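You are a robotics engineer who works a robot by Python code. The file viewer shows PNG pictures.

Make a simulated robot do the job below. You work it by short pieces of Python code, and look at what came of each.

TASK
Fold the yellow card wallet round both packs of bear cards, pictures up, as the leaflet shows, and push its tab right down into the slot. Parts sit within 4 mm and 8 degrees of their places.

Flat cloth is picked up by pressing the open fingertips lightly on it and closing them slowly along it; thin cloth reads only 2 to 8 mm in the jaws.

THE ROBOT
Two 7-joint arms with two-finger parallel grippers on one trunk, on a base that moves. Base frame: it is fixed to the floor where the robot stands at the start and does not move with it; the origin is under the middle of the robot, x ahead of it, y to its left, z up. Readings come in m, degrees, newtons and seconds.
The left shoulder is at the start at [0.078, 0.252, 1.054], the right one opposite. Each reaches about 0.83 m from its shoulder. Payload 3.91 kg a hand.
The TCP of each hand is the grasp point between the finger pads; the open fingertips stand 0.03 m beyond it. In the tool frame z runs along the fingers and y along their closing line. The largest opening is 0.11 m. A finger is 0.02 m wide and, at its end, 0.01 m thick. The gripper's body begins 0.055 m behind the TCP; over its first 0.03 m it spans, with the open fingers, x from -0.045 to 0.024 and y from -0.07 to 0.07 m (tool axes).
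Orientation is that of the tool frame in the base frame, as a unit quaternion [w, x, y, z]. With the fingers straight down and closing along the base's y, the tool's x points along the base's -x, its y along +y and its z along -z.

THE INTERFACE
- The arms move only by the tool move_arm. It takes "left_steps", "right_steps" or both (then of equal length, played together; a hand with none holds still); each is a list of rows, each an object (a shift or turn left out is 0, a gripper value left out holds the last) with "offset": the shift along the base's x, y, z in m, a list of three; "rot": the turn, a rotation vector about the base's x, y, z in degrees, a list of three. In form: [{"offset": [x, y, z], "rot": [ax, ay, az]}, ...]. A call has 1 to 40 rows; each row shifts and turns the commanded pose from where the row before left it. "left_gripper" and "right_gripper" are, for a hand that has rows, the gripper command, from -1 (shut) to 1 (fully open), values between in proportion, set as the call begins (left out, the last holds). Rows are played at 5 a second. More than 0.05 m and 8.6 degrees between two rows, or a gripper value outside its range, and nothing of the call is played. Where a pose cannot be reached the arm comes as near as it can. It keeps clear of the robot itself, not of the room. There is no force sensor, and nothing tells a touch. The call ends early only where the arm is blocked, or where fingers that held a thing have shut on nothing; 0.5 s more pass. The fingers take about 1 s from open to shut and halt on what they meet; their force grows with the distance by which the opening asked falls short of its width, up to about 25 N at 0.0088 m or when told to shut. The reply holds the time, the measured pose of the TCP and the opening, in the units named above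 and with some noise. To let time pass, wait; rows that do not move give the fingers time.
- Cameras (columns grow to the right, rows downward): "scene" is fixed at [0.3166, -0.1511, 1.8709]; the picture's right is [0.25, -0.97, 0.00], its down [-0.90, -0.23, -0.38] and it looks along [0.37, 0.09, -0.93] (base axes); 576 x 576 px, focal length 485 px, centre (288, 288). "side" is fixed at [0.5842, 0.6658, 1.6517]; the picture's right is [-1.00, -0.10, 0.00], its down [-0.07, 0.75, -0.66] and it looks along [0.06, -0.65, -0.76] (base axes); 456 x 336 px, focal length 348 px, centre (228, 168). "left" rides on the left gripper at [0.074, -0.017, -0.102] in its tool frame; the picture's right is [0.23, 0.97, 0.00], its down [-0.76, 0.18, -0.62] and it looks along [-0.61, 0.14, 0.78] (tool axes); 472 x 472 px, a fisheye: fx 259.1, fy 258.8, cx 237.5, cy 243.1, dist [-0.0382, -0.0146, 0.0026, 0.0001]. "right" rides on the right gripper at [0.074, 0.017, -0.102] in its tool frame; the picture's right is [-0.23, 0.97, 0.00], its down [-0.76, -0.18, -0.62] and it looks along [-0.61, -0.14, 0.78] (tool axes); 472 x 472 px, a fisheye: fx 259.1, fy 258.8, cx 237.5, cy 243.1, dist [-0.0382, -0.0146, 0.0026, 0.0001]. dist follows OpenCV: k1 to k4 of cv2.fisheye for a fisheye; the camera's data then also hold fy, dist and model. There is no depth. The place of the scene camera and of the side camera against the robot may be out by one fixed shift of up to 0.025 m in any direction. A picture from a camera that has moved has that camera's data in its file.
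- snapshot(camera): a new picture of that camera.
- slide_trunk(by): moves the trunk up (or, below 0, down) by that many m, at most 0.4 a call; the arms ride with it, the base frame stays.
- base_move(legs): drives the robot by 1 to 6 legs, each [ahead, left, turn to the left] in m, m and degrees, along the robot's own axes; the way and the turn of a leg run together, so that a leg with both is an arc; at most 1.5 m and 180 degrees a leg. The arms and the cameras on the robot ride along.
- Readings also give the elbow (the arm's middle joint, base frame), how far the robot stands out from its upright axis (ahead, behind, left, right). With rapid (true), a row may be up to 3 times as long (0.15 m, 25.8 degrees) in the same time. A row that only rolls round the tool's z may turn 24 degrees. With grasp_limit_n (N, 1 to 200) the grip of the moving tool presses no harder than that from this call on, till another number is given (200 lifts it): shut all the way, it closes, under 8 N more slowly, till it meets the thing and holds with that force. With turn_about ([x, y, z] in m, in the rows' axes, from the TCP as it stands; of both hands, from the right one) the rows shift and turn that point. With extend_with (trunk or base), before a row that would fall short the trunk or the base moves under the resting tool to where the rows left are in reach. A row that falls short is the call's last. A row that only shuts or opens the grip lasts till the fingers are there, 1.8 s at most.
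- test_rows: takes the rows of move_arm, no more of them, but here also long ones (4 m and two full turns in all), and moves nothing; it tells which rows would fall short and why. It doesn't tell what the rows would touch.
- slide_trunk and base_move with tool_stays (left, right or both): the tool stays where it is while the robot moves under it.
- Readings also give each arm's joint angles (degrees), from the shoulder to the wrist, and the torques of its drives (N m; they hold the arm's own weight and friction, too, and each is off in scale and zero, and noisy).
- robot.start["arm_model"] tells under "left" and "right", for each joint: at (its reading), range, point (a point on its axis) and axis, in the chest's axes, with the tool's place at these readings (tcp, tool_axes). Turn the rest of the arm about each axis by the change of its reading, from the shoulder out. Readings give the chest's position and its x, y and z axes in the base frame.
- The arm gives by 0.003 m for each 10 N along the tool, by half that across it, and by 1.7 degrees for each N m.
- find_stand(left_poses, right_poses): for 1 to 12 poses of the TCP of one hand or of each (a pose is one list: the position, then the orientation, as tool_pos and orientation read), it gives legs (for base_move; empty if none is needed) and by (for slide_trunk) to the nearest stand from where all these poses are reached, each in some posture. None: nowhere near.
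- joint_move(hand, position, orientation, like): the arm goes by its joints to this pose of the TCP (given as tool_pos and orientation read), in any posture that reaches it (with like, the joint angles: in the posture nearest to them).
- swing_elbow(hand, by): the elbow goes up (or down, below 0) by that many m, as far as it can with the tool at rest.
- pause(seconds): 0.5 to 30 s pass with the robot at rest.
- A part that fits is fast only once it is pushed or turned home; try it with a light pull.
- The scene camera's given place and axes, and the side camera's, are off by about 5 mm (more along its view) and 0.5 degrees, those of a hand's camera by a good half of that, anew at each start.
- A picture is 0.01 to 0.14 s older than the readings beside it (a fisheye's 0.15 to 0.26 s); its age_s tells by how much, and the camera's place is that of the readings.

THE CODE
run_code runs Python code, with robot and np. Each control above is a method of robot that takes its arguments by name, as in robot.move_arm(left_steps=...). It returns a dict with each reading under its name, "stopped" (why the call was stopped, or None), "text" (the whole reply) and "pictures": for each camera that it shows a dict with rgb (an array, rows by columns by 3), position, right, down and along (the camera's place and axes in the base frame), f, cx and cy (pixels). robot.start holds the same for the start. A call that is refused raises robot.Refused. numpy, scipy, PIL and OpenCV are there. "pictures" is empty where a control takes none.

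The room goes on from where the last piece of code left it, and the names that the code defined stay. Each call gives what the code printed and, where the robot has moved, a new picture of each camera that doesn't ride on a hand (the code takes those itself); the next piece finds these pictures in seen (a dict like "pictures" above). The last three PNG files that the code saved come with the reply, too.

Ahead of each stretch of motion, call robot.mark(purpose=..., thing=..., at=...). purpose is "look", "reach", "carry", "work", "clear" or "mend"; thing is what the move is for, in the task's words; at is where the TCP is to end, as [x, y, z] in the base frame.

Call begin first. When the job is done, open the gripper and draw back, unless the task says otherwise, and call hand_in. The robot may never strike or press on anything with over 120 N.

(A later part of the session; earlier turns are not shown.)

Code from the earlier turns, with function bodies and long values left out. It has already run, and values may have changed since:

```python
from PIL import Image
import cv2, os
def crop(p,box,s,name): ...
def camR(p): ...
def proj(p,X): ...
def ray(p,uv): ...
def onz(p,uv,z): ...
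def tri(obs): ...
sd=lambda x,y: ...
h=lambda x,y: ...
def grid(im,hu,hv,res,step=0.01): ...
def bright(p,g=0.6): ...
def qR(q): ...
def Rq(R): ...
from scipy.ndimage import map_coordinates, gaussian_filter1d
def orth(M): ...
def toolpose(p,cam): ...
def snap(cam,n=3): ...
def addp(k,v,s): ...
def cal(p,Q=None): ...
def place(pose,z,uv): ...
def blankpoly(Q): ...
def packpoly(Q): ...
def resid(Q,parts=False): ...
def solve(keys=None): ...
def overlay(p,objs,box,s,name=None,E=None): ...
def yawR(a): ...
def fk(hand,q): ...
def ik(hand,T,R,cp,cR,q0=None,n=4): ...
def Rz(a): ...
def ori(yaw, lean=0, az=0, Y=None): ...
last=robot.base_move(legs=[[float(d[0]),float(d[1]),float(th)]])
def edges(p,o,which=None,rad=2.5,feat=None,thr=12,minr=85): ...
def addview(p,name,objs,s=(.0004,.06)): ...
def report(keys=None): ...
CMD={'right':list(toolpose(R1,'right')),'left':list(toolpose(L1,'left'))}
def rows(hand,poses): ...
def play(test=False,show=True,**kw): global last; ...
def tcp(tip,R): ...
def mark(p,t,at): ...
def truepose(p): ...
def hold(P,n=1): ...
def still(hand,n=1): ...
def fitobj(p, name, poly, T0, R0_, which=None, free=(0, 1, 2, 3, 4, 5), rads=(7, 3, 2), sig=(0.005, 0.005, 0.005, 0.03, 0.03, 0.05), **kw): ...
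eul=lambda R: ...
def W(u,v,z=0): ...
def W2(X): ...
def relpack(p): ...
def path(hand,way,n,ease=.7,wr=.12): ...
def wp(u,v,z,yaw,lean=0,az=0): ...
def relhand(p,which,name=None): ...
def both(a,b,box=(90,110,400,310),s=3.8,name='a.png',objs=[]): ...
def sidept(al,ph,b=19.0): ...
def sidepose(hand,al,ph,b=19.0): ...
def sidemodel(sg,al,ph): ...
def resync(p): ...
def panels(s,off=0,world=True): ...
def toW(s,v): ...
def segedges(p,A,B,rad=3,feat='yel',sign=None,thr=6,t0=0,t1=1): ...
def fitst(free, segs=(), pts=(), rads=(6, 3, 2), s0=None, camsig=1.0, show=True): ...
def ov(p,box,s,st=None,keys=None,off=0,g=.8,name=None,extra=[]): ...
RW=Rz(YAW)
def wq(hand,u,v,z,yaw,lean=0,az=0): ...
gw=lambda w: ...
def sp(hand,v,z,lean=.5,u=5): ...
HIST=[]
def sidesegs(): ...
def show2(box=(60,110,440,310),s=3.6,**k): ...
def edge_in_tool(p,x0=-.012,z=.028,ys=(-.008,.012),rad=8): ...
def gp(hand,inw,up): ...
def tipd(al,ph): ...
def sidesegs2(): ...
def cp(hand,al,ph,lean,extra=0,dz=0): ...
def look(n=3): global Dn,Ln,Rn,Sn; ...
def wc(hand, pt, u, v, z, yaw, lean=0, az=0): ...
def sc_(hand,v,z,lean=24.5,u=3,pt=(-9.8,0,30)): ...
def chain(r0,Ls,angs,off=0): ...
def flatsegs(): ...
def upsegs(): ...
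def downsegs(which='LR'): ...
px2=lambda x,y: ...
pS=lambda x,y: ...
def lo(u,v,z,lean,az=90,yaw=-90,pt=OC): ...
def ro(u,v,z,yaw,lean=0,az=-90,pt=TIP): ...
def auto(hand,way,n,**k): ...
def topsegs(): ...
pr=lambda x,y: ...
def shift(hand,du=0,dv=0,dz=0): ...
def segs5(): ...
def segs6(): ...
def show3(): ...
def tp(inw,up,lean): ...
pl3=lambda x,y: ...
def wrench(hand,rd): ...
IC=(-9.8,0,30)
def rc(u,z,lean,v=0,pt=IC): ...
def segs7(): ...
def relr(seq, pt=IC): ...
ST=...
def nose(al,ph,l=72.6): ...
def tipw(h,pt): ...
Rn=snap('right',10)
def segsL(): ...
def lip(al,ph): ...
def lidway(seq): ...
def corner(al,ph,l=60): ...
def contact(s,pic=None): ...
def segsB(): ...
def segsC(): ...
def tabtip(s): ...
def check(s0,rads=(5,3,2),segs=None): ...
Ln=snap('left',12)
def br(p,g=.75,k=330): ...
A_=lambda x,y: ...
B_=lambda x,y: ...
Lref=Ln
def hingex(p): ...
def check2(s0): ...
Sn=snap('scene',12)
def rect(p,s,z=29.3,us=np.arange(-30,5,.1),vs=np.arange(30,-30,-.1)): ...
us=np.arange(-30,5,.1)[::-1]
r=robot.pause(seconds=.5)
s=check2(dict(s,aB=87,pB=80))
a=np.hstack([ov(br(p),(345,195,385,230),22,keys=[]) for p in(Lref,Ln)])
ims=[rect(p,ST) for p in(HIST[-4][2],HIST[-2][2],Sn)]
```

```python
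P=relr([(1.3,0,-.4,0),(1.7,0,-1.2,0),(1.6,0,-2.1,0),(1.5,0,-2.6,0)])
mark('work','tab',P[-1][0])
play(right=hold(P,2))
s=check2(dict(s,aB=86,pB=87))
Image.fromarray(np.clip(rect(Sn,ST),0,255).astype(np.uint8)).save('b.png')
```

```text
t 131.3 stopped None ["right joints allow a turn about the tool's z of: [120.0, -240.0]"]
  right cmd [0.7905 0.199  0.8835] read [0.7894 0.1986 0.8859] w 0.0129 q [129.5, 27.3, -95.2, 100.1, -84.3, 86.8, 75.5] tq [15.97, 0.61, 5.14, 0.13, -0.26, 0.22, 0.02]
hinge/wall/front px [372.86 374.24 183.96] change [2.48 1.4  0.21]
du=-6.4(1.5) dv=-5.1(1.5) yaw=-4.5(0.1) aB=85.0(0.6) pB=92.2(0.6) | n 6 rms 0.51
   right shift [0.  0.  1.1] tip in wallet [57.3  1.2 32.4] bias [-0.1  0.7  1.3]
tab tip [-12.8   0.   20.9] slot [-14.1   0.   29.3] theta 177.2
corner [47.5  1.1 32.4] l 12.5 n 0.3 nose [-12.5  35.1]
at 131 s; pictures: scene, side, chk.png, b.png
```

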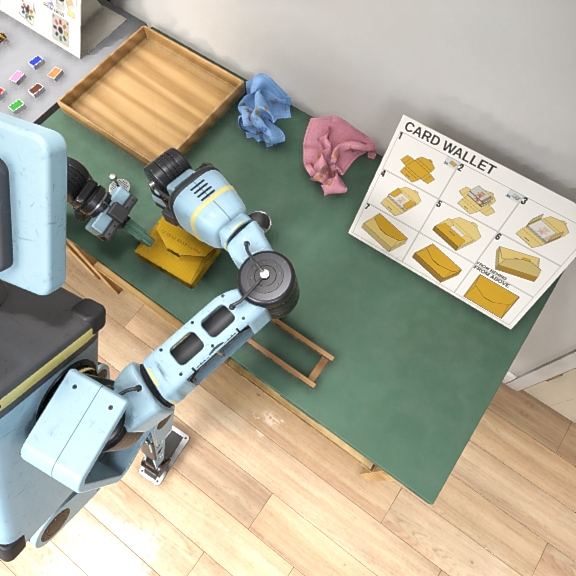

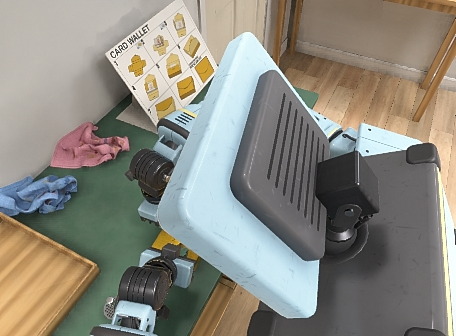

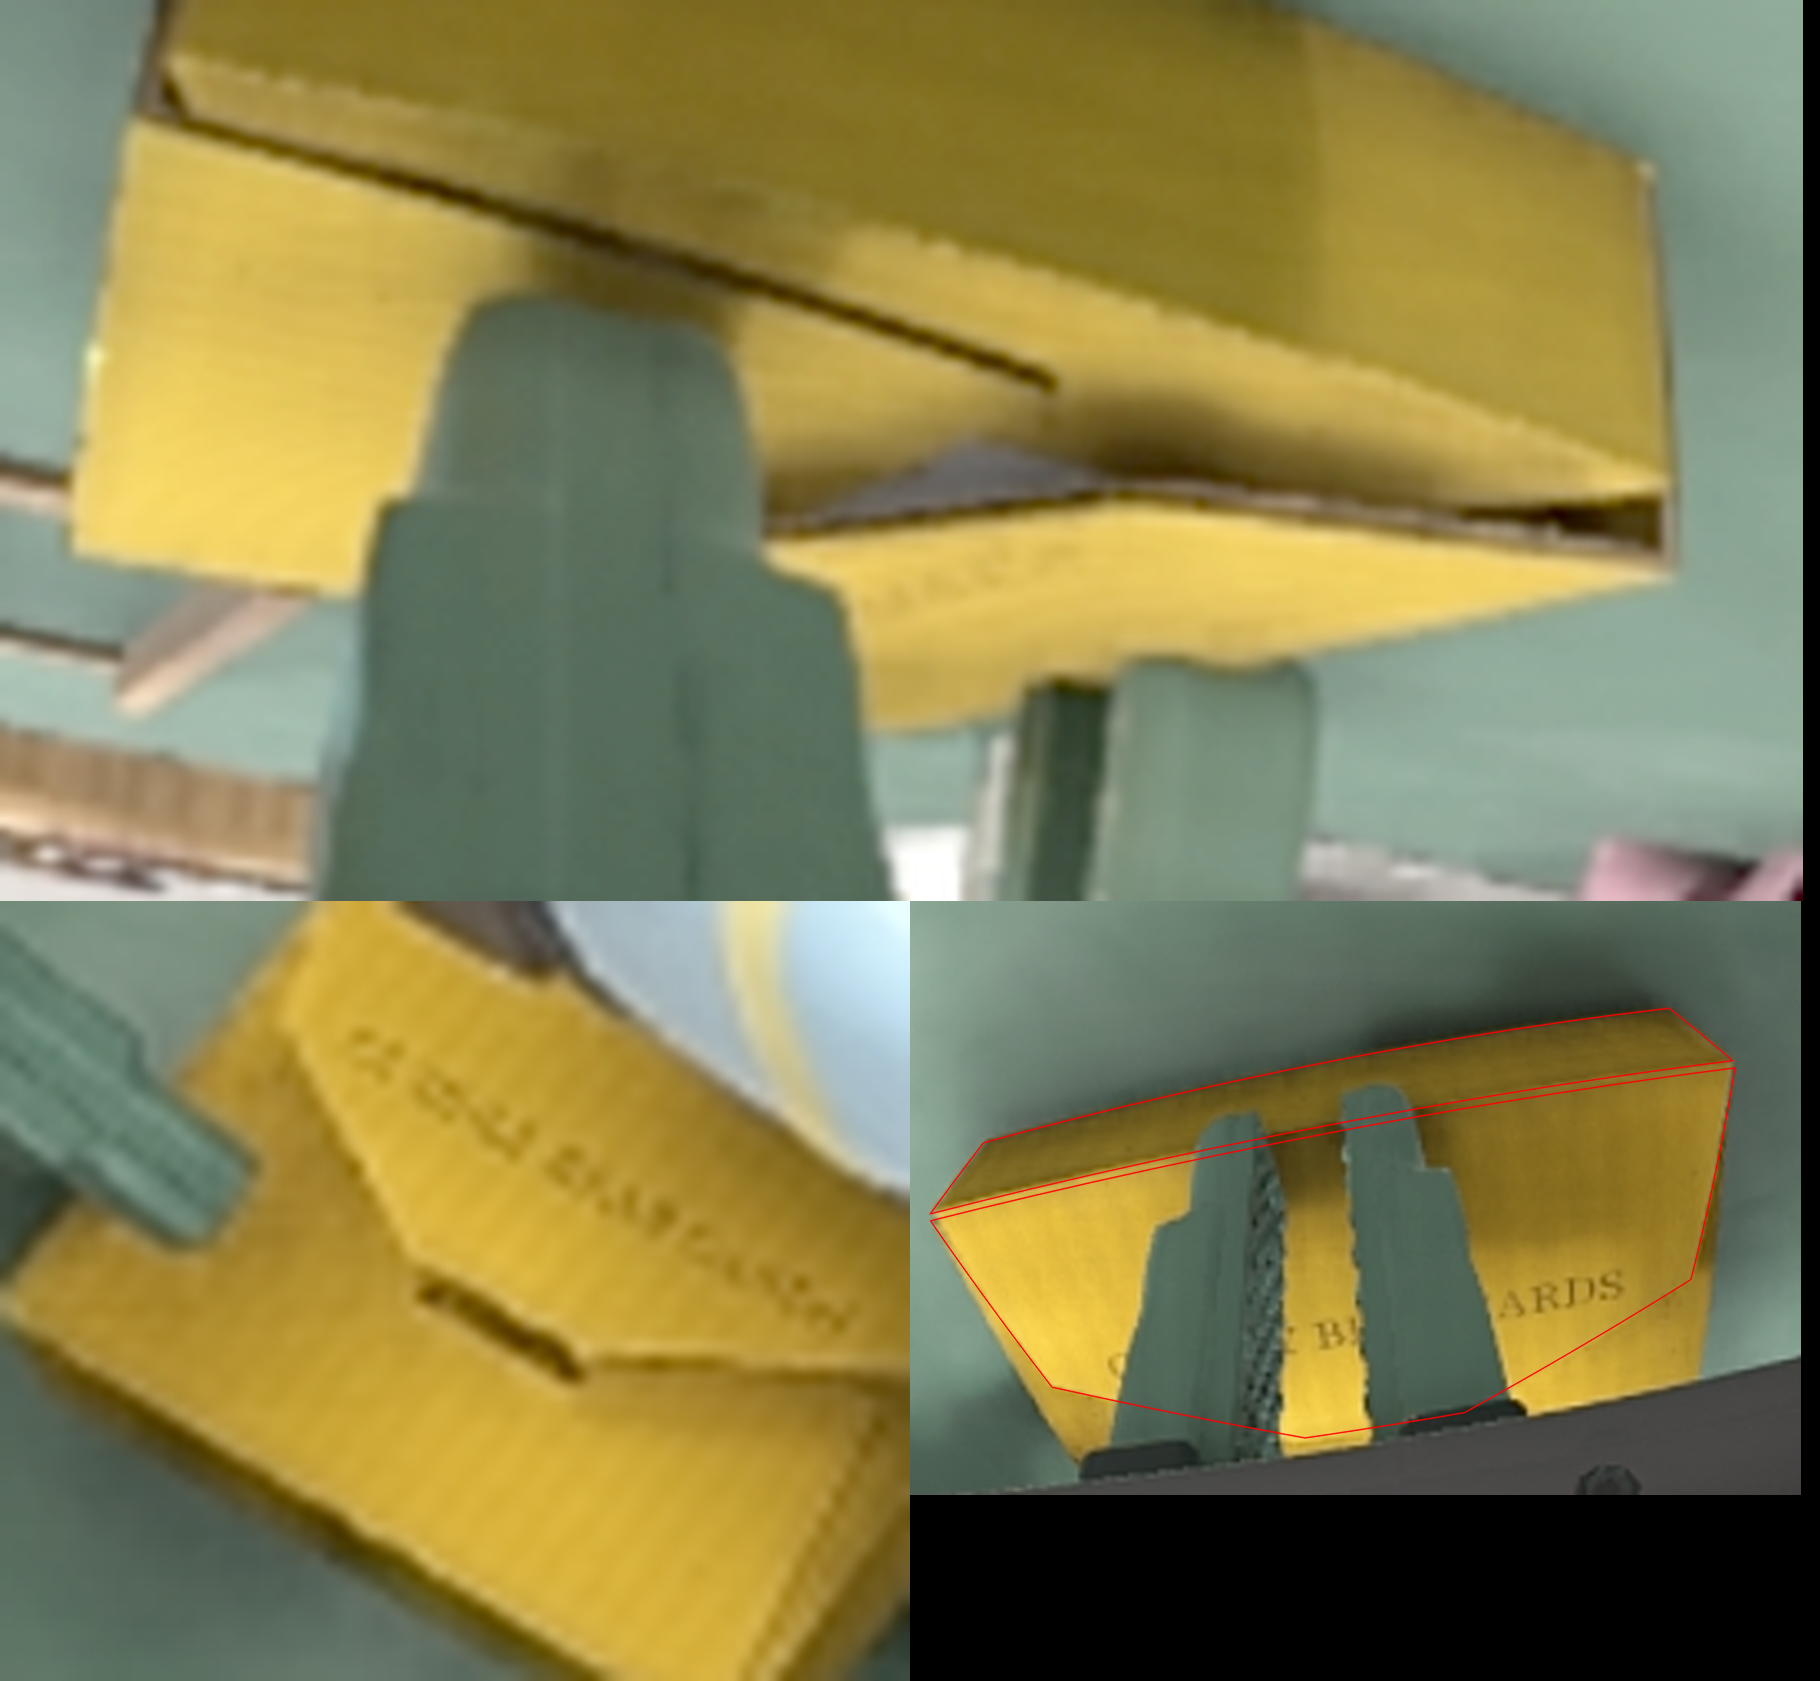

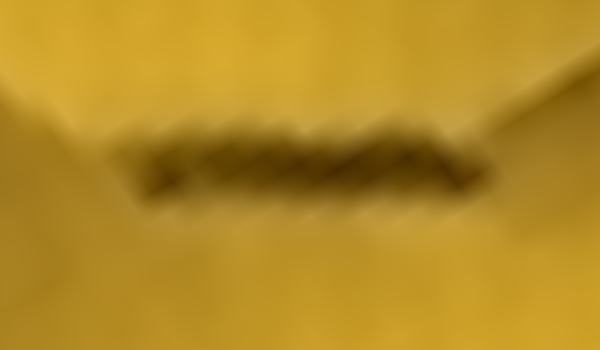

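```python
ST.update(aB=s['aB'],pB=s['pB'],du=-6.8,dv=-5.3)
print(tipw('right',IC))
K=W(.076,.215,.069); 
Lq=shift('left',0,24,12); print('knob in left tool',(Lq[1].T@(K-Lq[0])*1000).round(0))
P=path('right',relr([(-57,-3,2.2,3)]),8,ease=.8)
PL=[tuple(CMD['left'])]*6+[shift('left',0,0,2.5),shift('left',0,.5,6)]
play(right=P,left=PL,test=True)
mark('work','tab',P[-1][0]-[0,0,.005])
play(right=P,left=PL)
if not last['stopped']:
    P=hold(path('right',relr([(0,0,-5.2,0)]),5,ease=.6),2); PL=hold(path('left',[Lq],5,ease=.6),2)
    play(right=P,left=PL,left_gripper=gw(40))
print(tipw('right',IC))
look(6)
show2(st=dict(ST,aB=88,pB=93),keys=[],off=2,box=(100,90,420,310),s=4.4)
Image.fromarray(np.hstack([ov(Sn,(125,205,235,295),8,keys=[]),ov(br(Ln),(180,170,290,260),8,keys=[])])).save('b.png')
```

```text
[47.6461  0.6887 32.1   ]
knob in left tool [ 83. 102. -85.]
left_steps 8 max 0.0035355339059327993 0.0
right_steps 8 max 0.012626890681087164 0.6450948948471319
every row is in reach
t 133.3 stopped None ["left joints allow a turn about the tool's z of: [160.0, -180.0]", "right joints allow a turn about the tool's z of: [80.0, -260.0]"]
  left cmd [0.7327 0.2938 0.8838] read [0.7326 0.2932 0.881 ] w 0.0 q [102.4, 34.4, -74.4, 119.9, 82.7, -56.6, -7.8] tq [18.28, 0.04, 7.97, 2.47, 0.12, 0.52, 0.06]
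  right cmd [0.7336 0.2133 0.8862] read [0.7325 0.2119 0.8859] w 0.013 q [130.3, 30.5, -95.0, 115.2, -87.2, 86.0, 87.6] tq [16.11, -1.05, 7.12, -0.38, -0.14, 0.03, 0.08]
t 134.8 stopped None ["left joints allow a turn about the tool's z of: [160.0, -180.0]", "right joints allow a turn about the tool's z of: [80.0, -260.0]"]
  left cmd [0.7396 0.3163 0.8898] read [0.7388 0.316  0.8878] w 0.0402 q [102.2, 38.2, -72.8, 121.3, 85.7, -57.1, -10.5] tq [17.55, 0.22, 7.46, 1.32, 0.09, 0.62, 0.05]
  right cmd [0.7336 0.2133 0.881 ] read [0.7327 0.2136 0.8845] w 0.0129 q [130.2, 30.2, -95.1, 115.0, -87.5, 86.3, 87.8] tq [13.46, -1.52, 4.14, -0.65, -0.51, -0.46, 0.03]
[-9.3539 -2.3113 29.1   ]
at 135 s; pictures: scene, side, a.png, b.png
```

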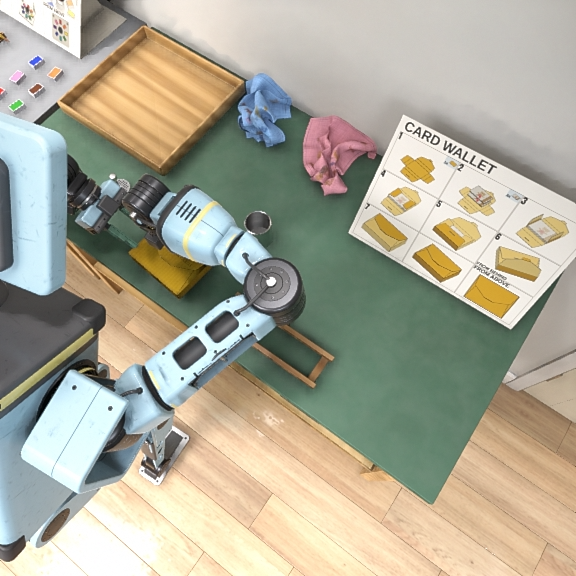

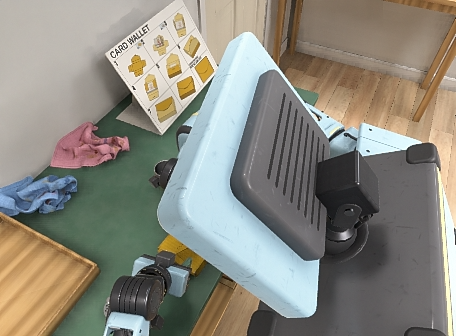

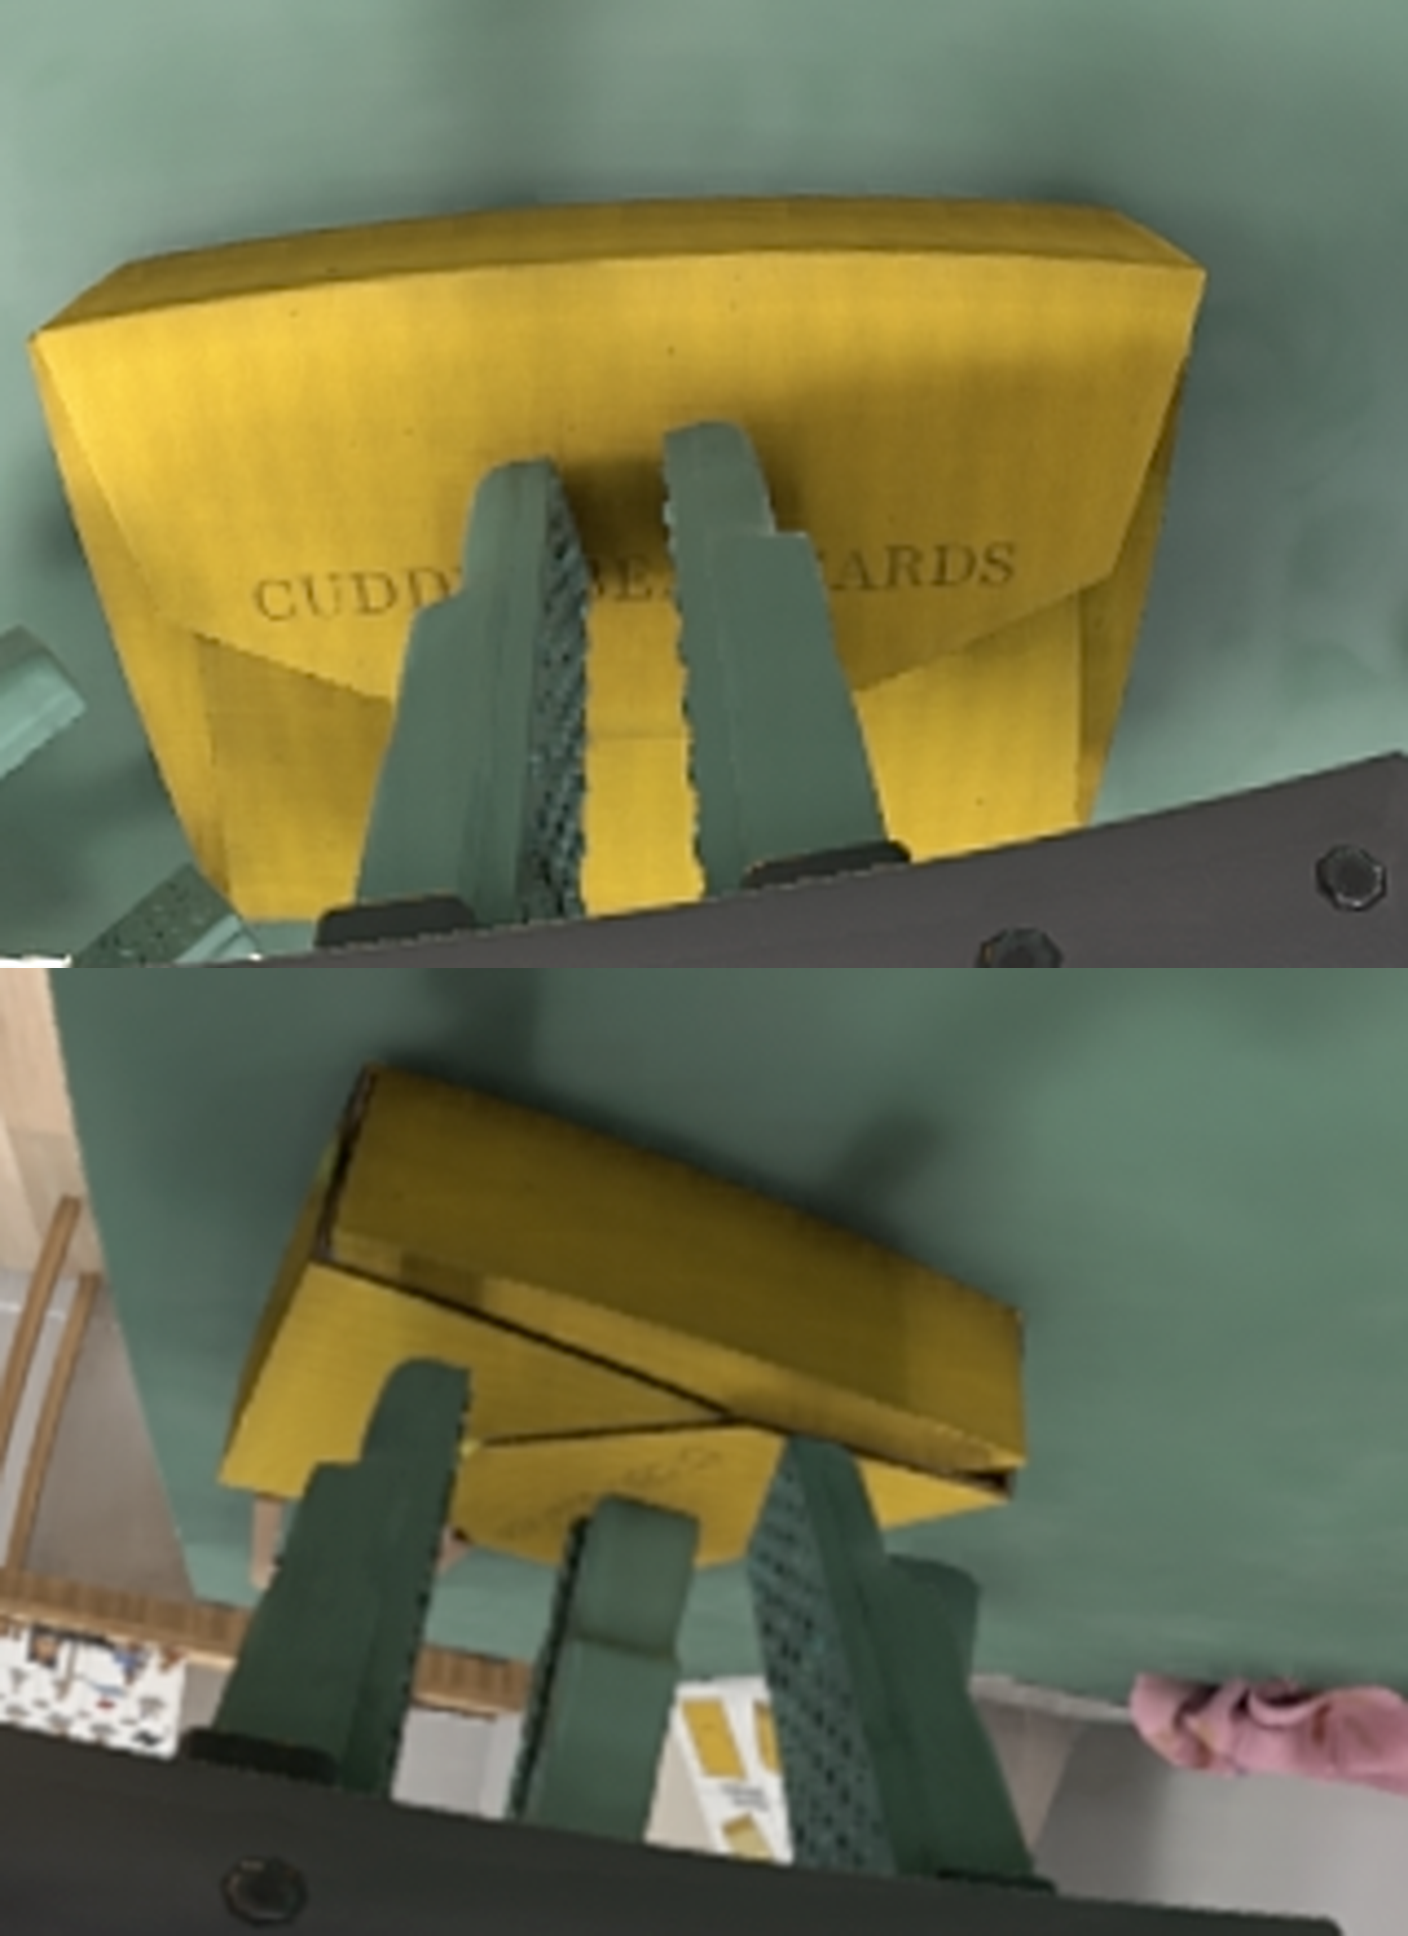

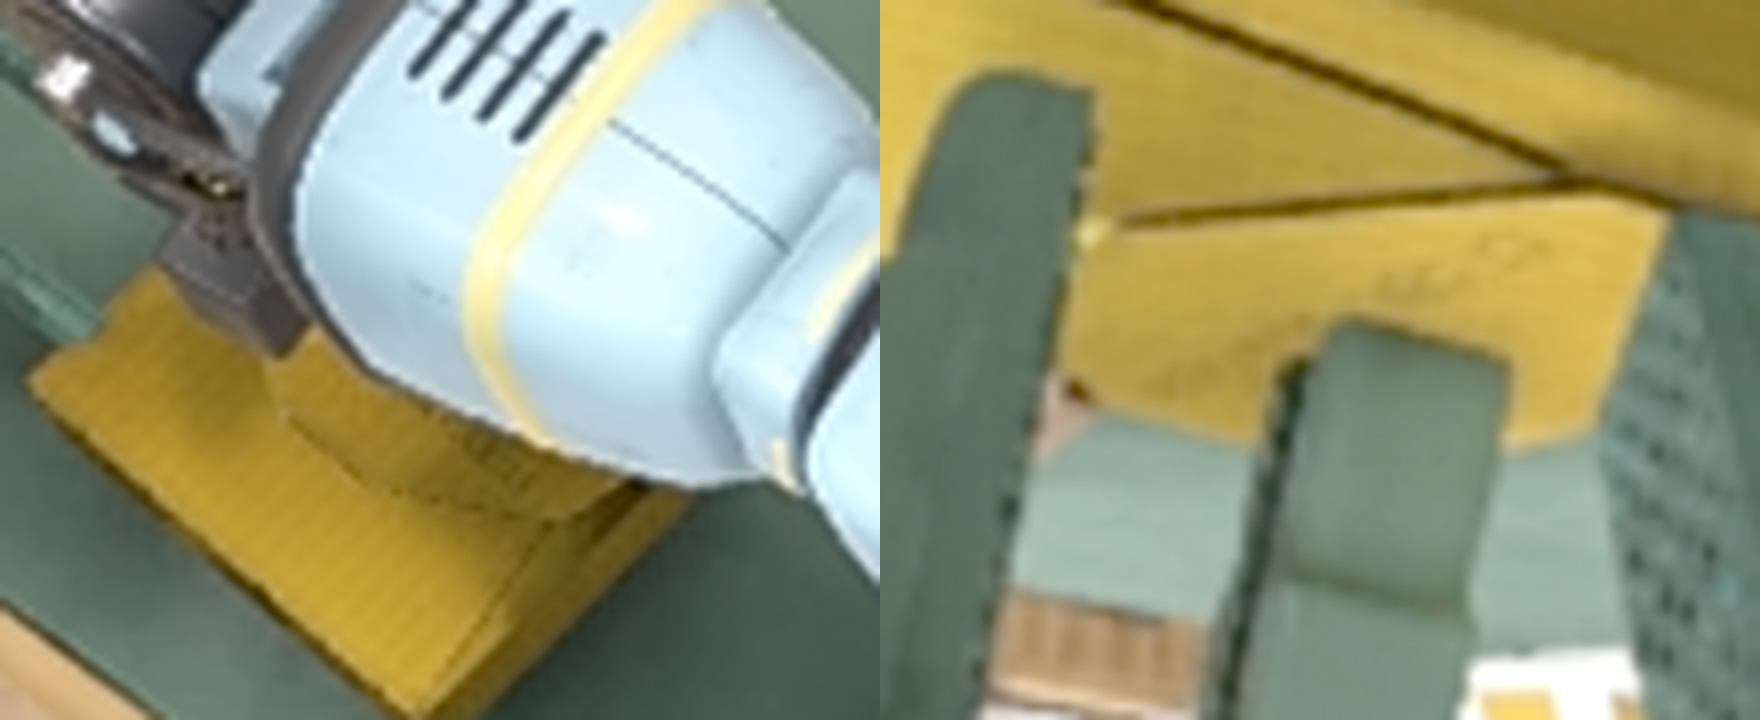

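```python
R_=lambda x,y:np.array([100+x/4.4,90+y/4.4]); L_=lambda x,y:np.array([100+x/4.4,90+(y-968)/4.4])
pts=[(Rn,'lid',0,2,R_(30,338)),(Rn,'lid',5,2,R_(1206,271)),(Rn,'wB',0,2,R_(128,263)),(Rn,'wB',3,2,R_(1110,208)),(Rn,'lid',4,2,R_(1112,577)),(Ln,'fF',3,1,L_(317,1258)),(Ln,'fF',0,2,L_(222,1480)),(Ln,'lid',0,1,L_(1008,1494)),(Ln,'wF',3,1,L_(370,1068))]
s=fitst(['du','dv','yaw','aB','pB'],pts=pts,s0=dict(ST,du=-25,dv=-10,yaw=-12,aB=88,pB=93))
def segsD(): return [(Ln,'wL',3,2),(Ln,'wL',2,2),(Ln,'wL',1,2,dict(feat='lum',thr=3)),(Ln,'fF',2,2,dict(t0=.15)),(Ln,'fF',3,2),(Ln,'wF',3,2,dict(t0=.3,t1=.8)),(Ln,'lid',1,2,dict(t0=.1,t1=.85)),
 (Rn,'lid',5,2),(Rn,'wB',3,2),(Rn,'wB',0,2),(Rn,'wB',2,2),(Rn,'lid',4,2,dict(t1=.6,thr=4)),(Rn,'fL',3,2,dict(t0=.1,t1=.85)),(Rn,'fR',3,2,dict(t0=.2,t1=.85)),(Rn,'lid',1,2,dict(t0=.15,t1=.6,thr=3)),(Rn,'lid',3,2,dict(t0=.35,t1=.9,thr=3))]
s=fitst(['du','dv','yaw','aB','pB','aF','pF','aL','aR'],segs=segsD(),s0=s,rads=(4,3,2)); contact(s); tabtip(s)
show2(st=s,keys=['wB','lid','fF','wF','wL','wR','slot'],off=2,box=(100,90,420,310),s=4.4)
```

```text
du=-31.1(0.8) dv=-3.8(0.9) yaw=-13.7(0.1) aB=89.2(0.7) pB=90.1(1.1) | n 0 rms 0.54
   right shift [0.4 0.5 0.8] tip in wallet [24.7  0.8 33.2] bias [-0.8 -1.3  4.6]
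   left shift [-0.4 -0.5 -0.9] tip in wallet [-11.2  77.1  46.1] bias [0.1 0.6 0. ]
du=-30.8(0.8) dv=-3.3(0.8) yaw=-13.8(0.1) aB=88.8(0.5) pB=91.7(0.5) aF=89.4(0.6) pF=93.0(0.7) aL=82.2(0.6) aR=87.9(0.5) | n 16 rms 0.83
   left shift [-0.3 -0.2 -0.4] tip in wallet [-11.6  76.2  45.6] bias [-0.1  0.2 -0.5]
   right shift [0.3 0.2 1.4] tip in wallet [24.7  0.7 32.6] bias [-0.7 -1.   4. ]
corner [15.  -1.  32.1] l 42.9 n 0.9 nose [-14.7  31. ]
tab tip [-14.2   0.   16.8] slot [-15.6   0.   28.7] theta 180.5
at 135 s; pictures: a.png
```

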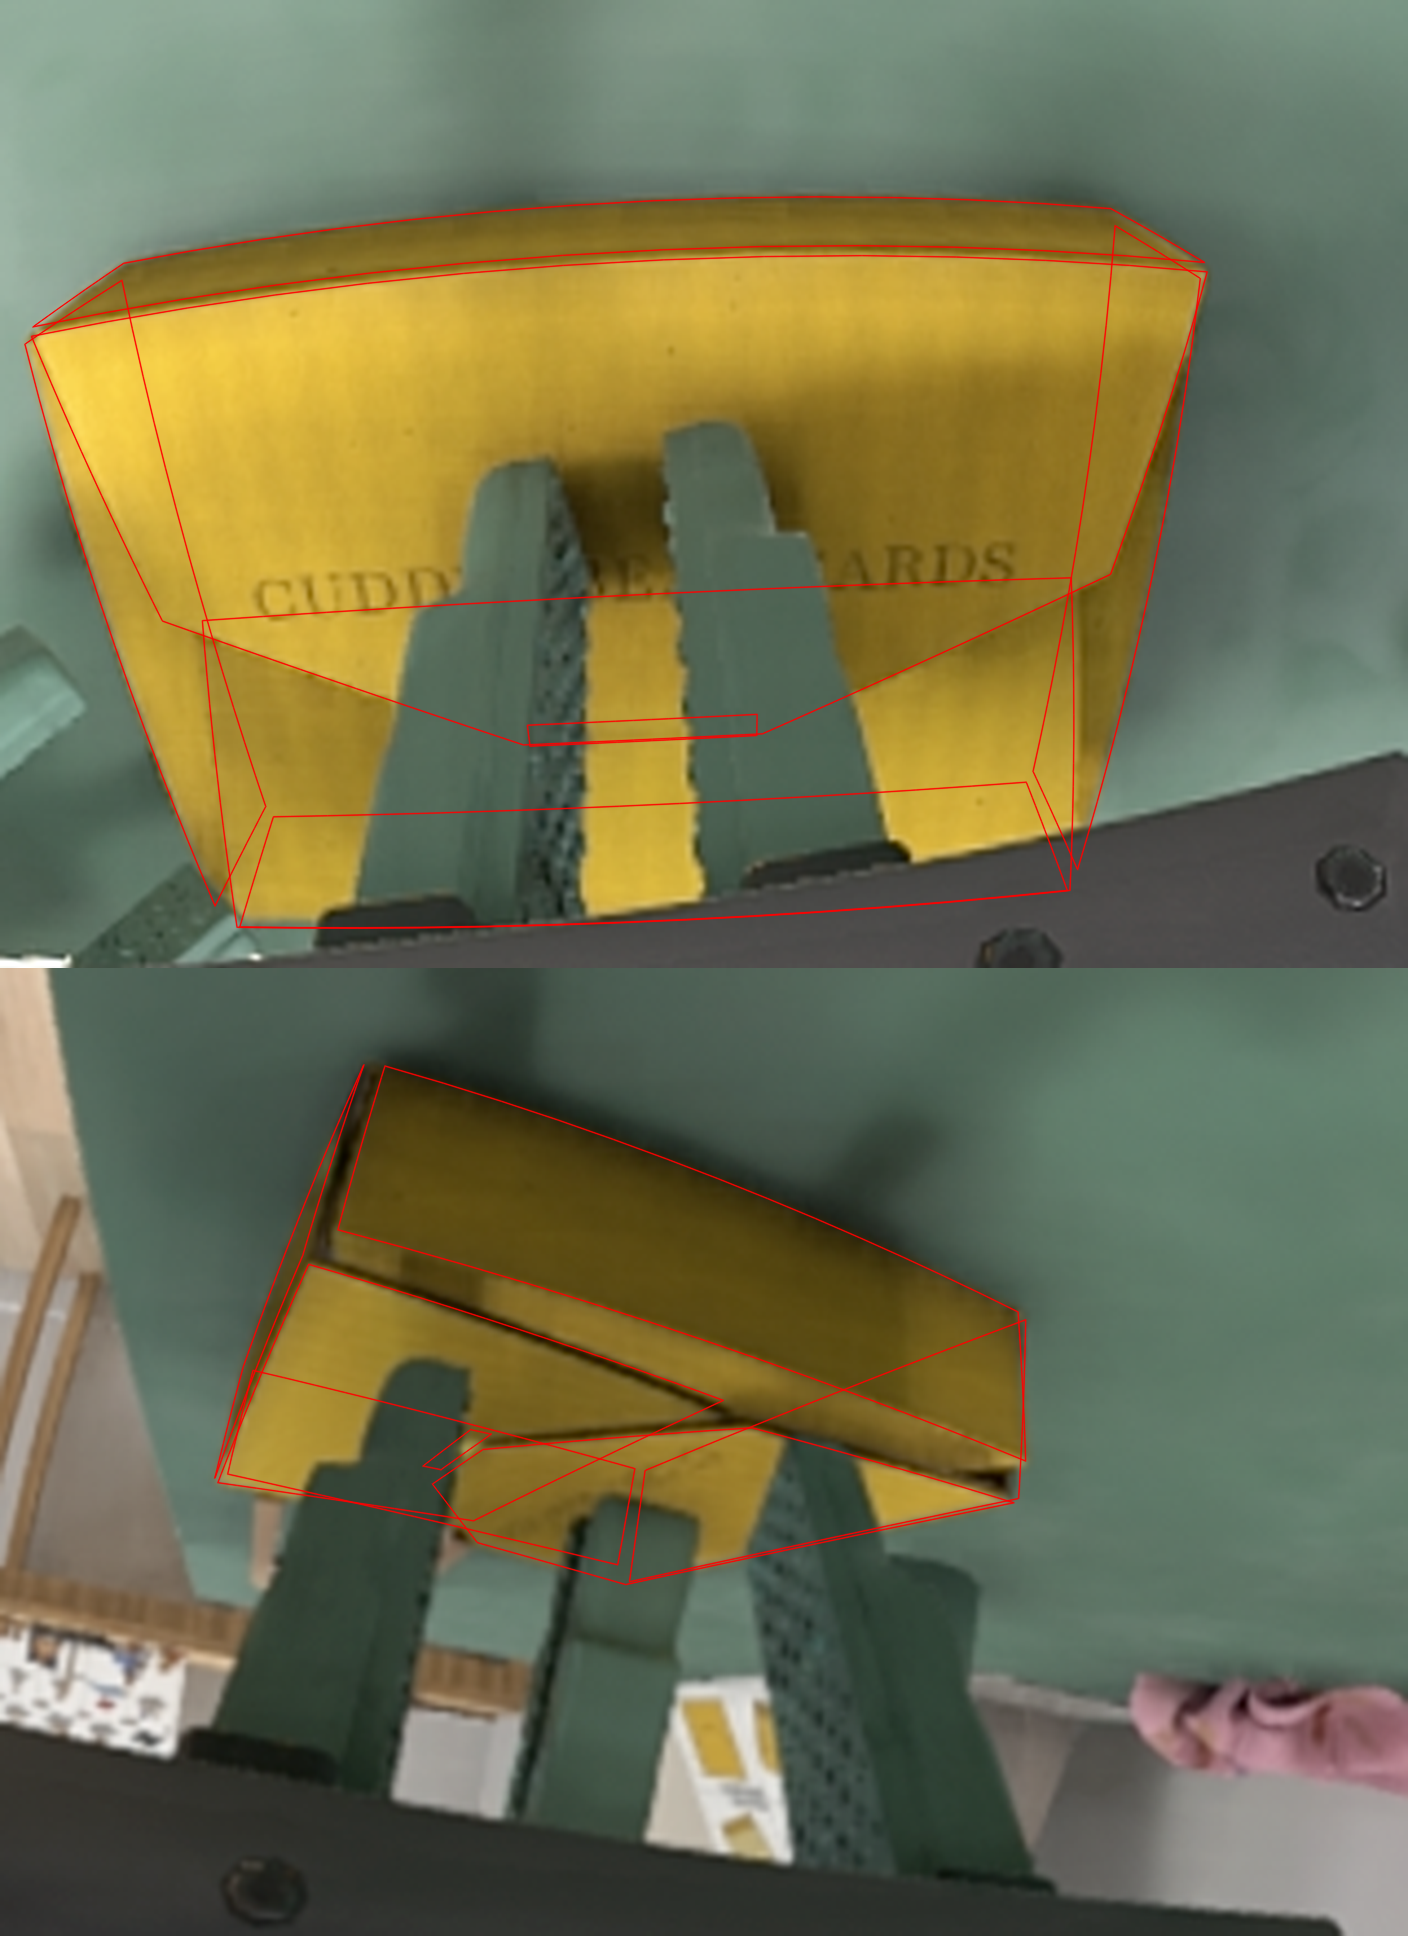

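```python
ST.update({k:s[k] for k in('du','dv','yaw','aB','pB','aF','pF','aL','aR')})
print(tipw('right',IC))
P=hold(path('right',relr([(0,0,5,0),(-4,0,8.5,0),(-14,0,9.5,-1),(-33,0,9,-3)]),7,ease=.8),2)
for p in P: print(((p[0]-CMD['right'][0])@RW@Rz(ST['yaw'])*1000).round(1),end=' ')
play(right=P,test=True)
mark('reach','tab',P[-1][0])
play(right=P)
look(6)
s=fitst(['du','dv','yaw','aB','pB','aF','pF','aL','aR'],segs=segsD(),s0=s,rads=(4,3,2)); contact(s); tabtip(s)
show2(st=s,keys=['wB','lid','fF','wF','wL','wR','slot'],off=2,box=(80,70,420,290),s=4.4)
Image.fromarray(ov(br(Ln),(140,100,350,240),9,keys=[])).save('b.png')
```

```text
[14.9443  0.0356 29.1   ]
[0.  0.  2.1] [-1.  -0.   6.8] [-9.   0.   9.2] [-18.1  -0.    9.3] [-25.7  -0.    9.1] [-29.9  -0.    8.7] [-31.4  -0.    8.5] [-31.4  -0.    8.5] [-31.4  -0.    8.5] right_steps 9 max 0.009141103845934539 0.9856552840819517
every row is in reach
t 136.7 stopped None ["right joints allow a turn about the tool's z of: [80.0, -260.0]"]
  right cmd [0.7055 0.2273 0.8895] read [0.7048 0.2258 0.8883] w 0.013 q [131.1, 30.2, -94.6, 119.1, -84.2, 85.8, 91.9] tq [16.25, 0.24, 6.85, -0.15, -0.14, 0.04, 0.0]
du=-31.7(1.0) dv=-2.4(0.9) yaw=-13.7(0.1) aB=88.7(0.4) pB=91.9(0.5) aF=85.9(1.0) pF=96.7(1.0) aL=82.2(0.6) aR=88.0(0.5) | n 16 rms 1.09
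   left shift [ 0.8 -0.6 -1.7] tip in wallet [-10.5  76.1  46.2] bias [0.  0.9 0.1]
   right shift [-0.8  0.6  1. ] tip in wallet [-7.1  0.4 36.6] bias [-0.4 -0.6 -0.5]
corner [-16.8  -1.2  36.5] l 74.7 n 5.7 nose [-14.6  30.8]
tab tip [-14.1   0.   16.6] slot [-17.5   0.   28.5] theta 180.6
at 137 s; pictures: scene, side, a.png, b.png
```

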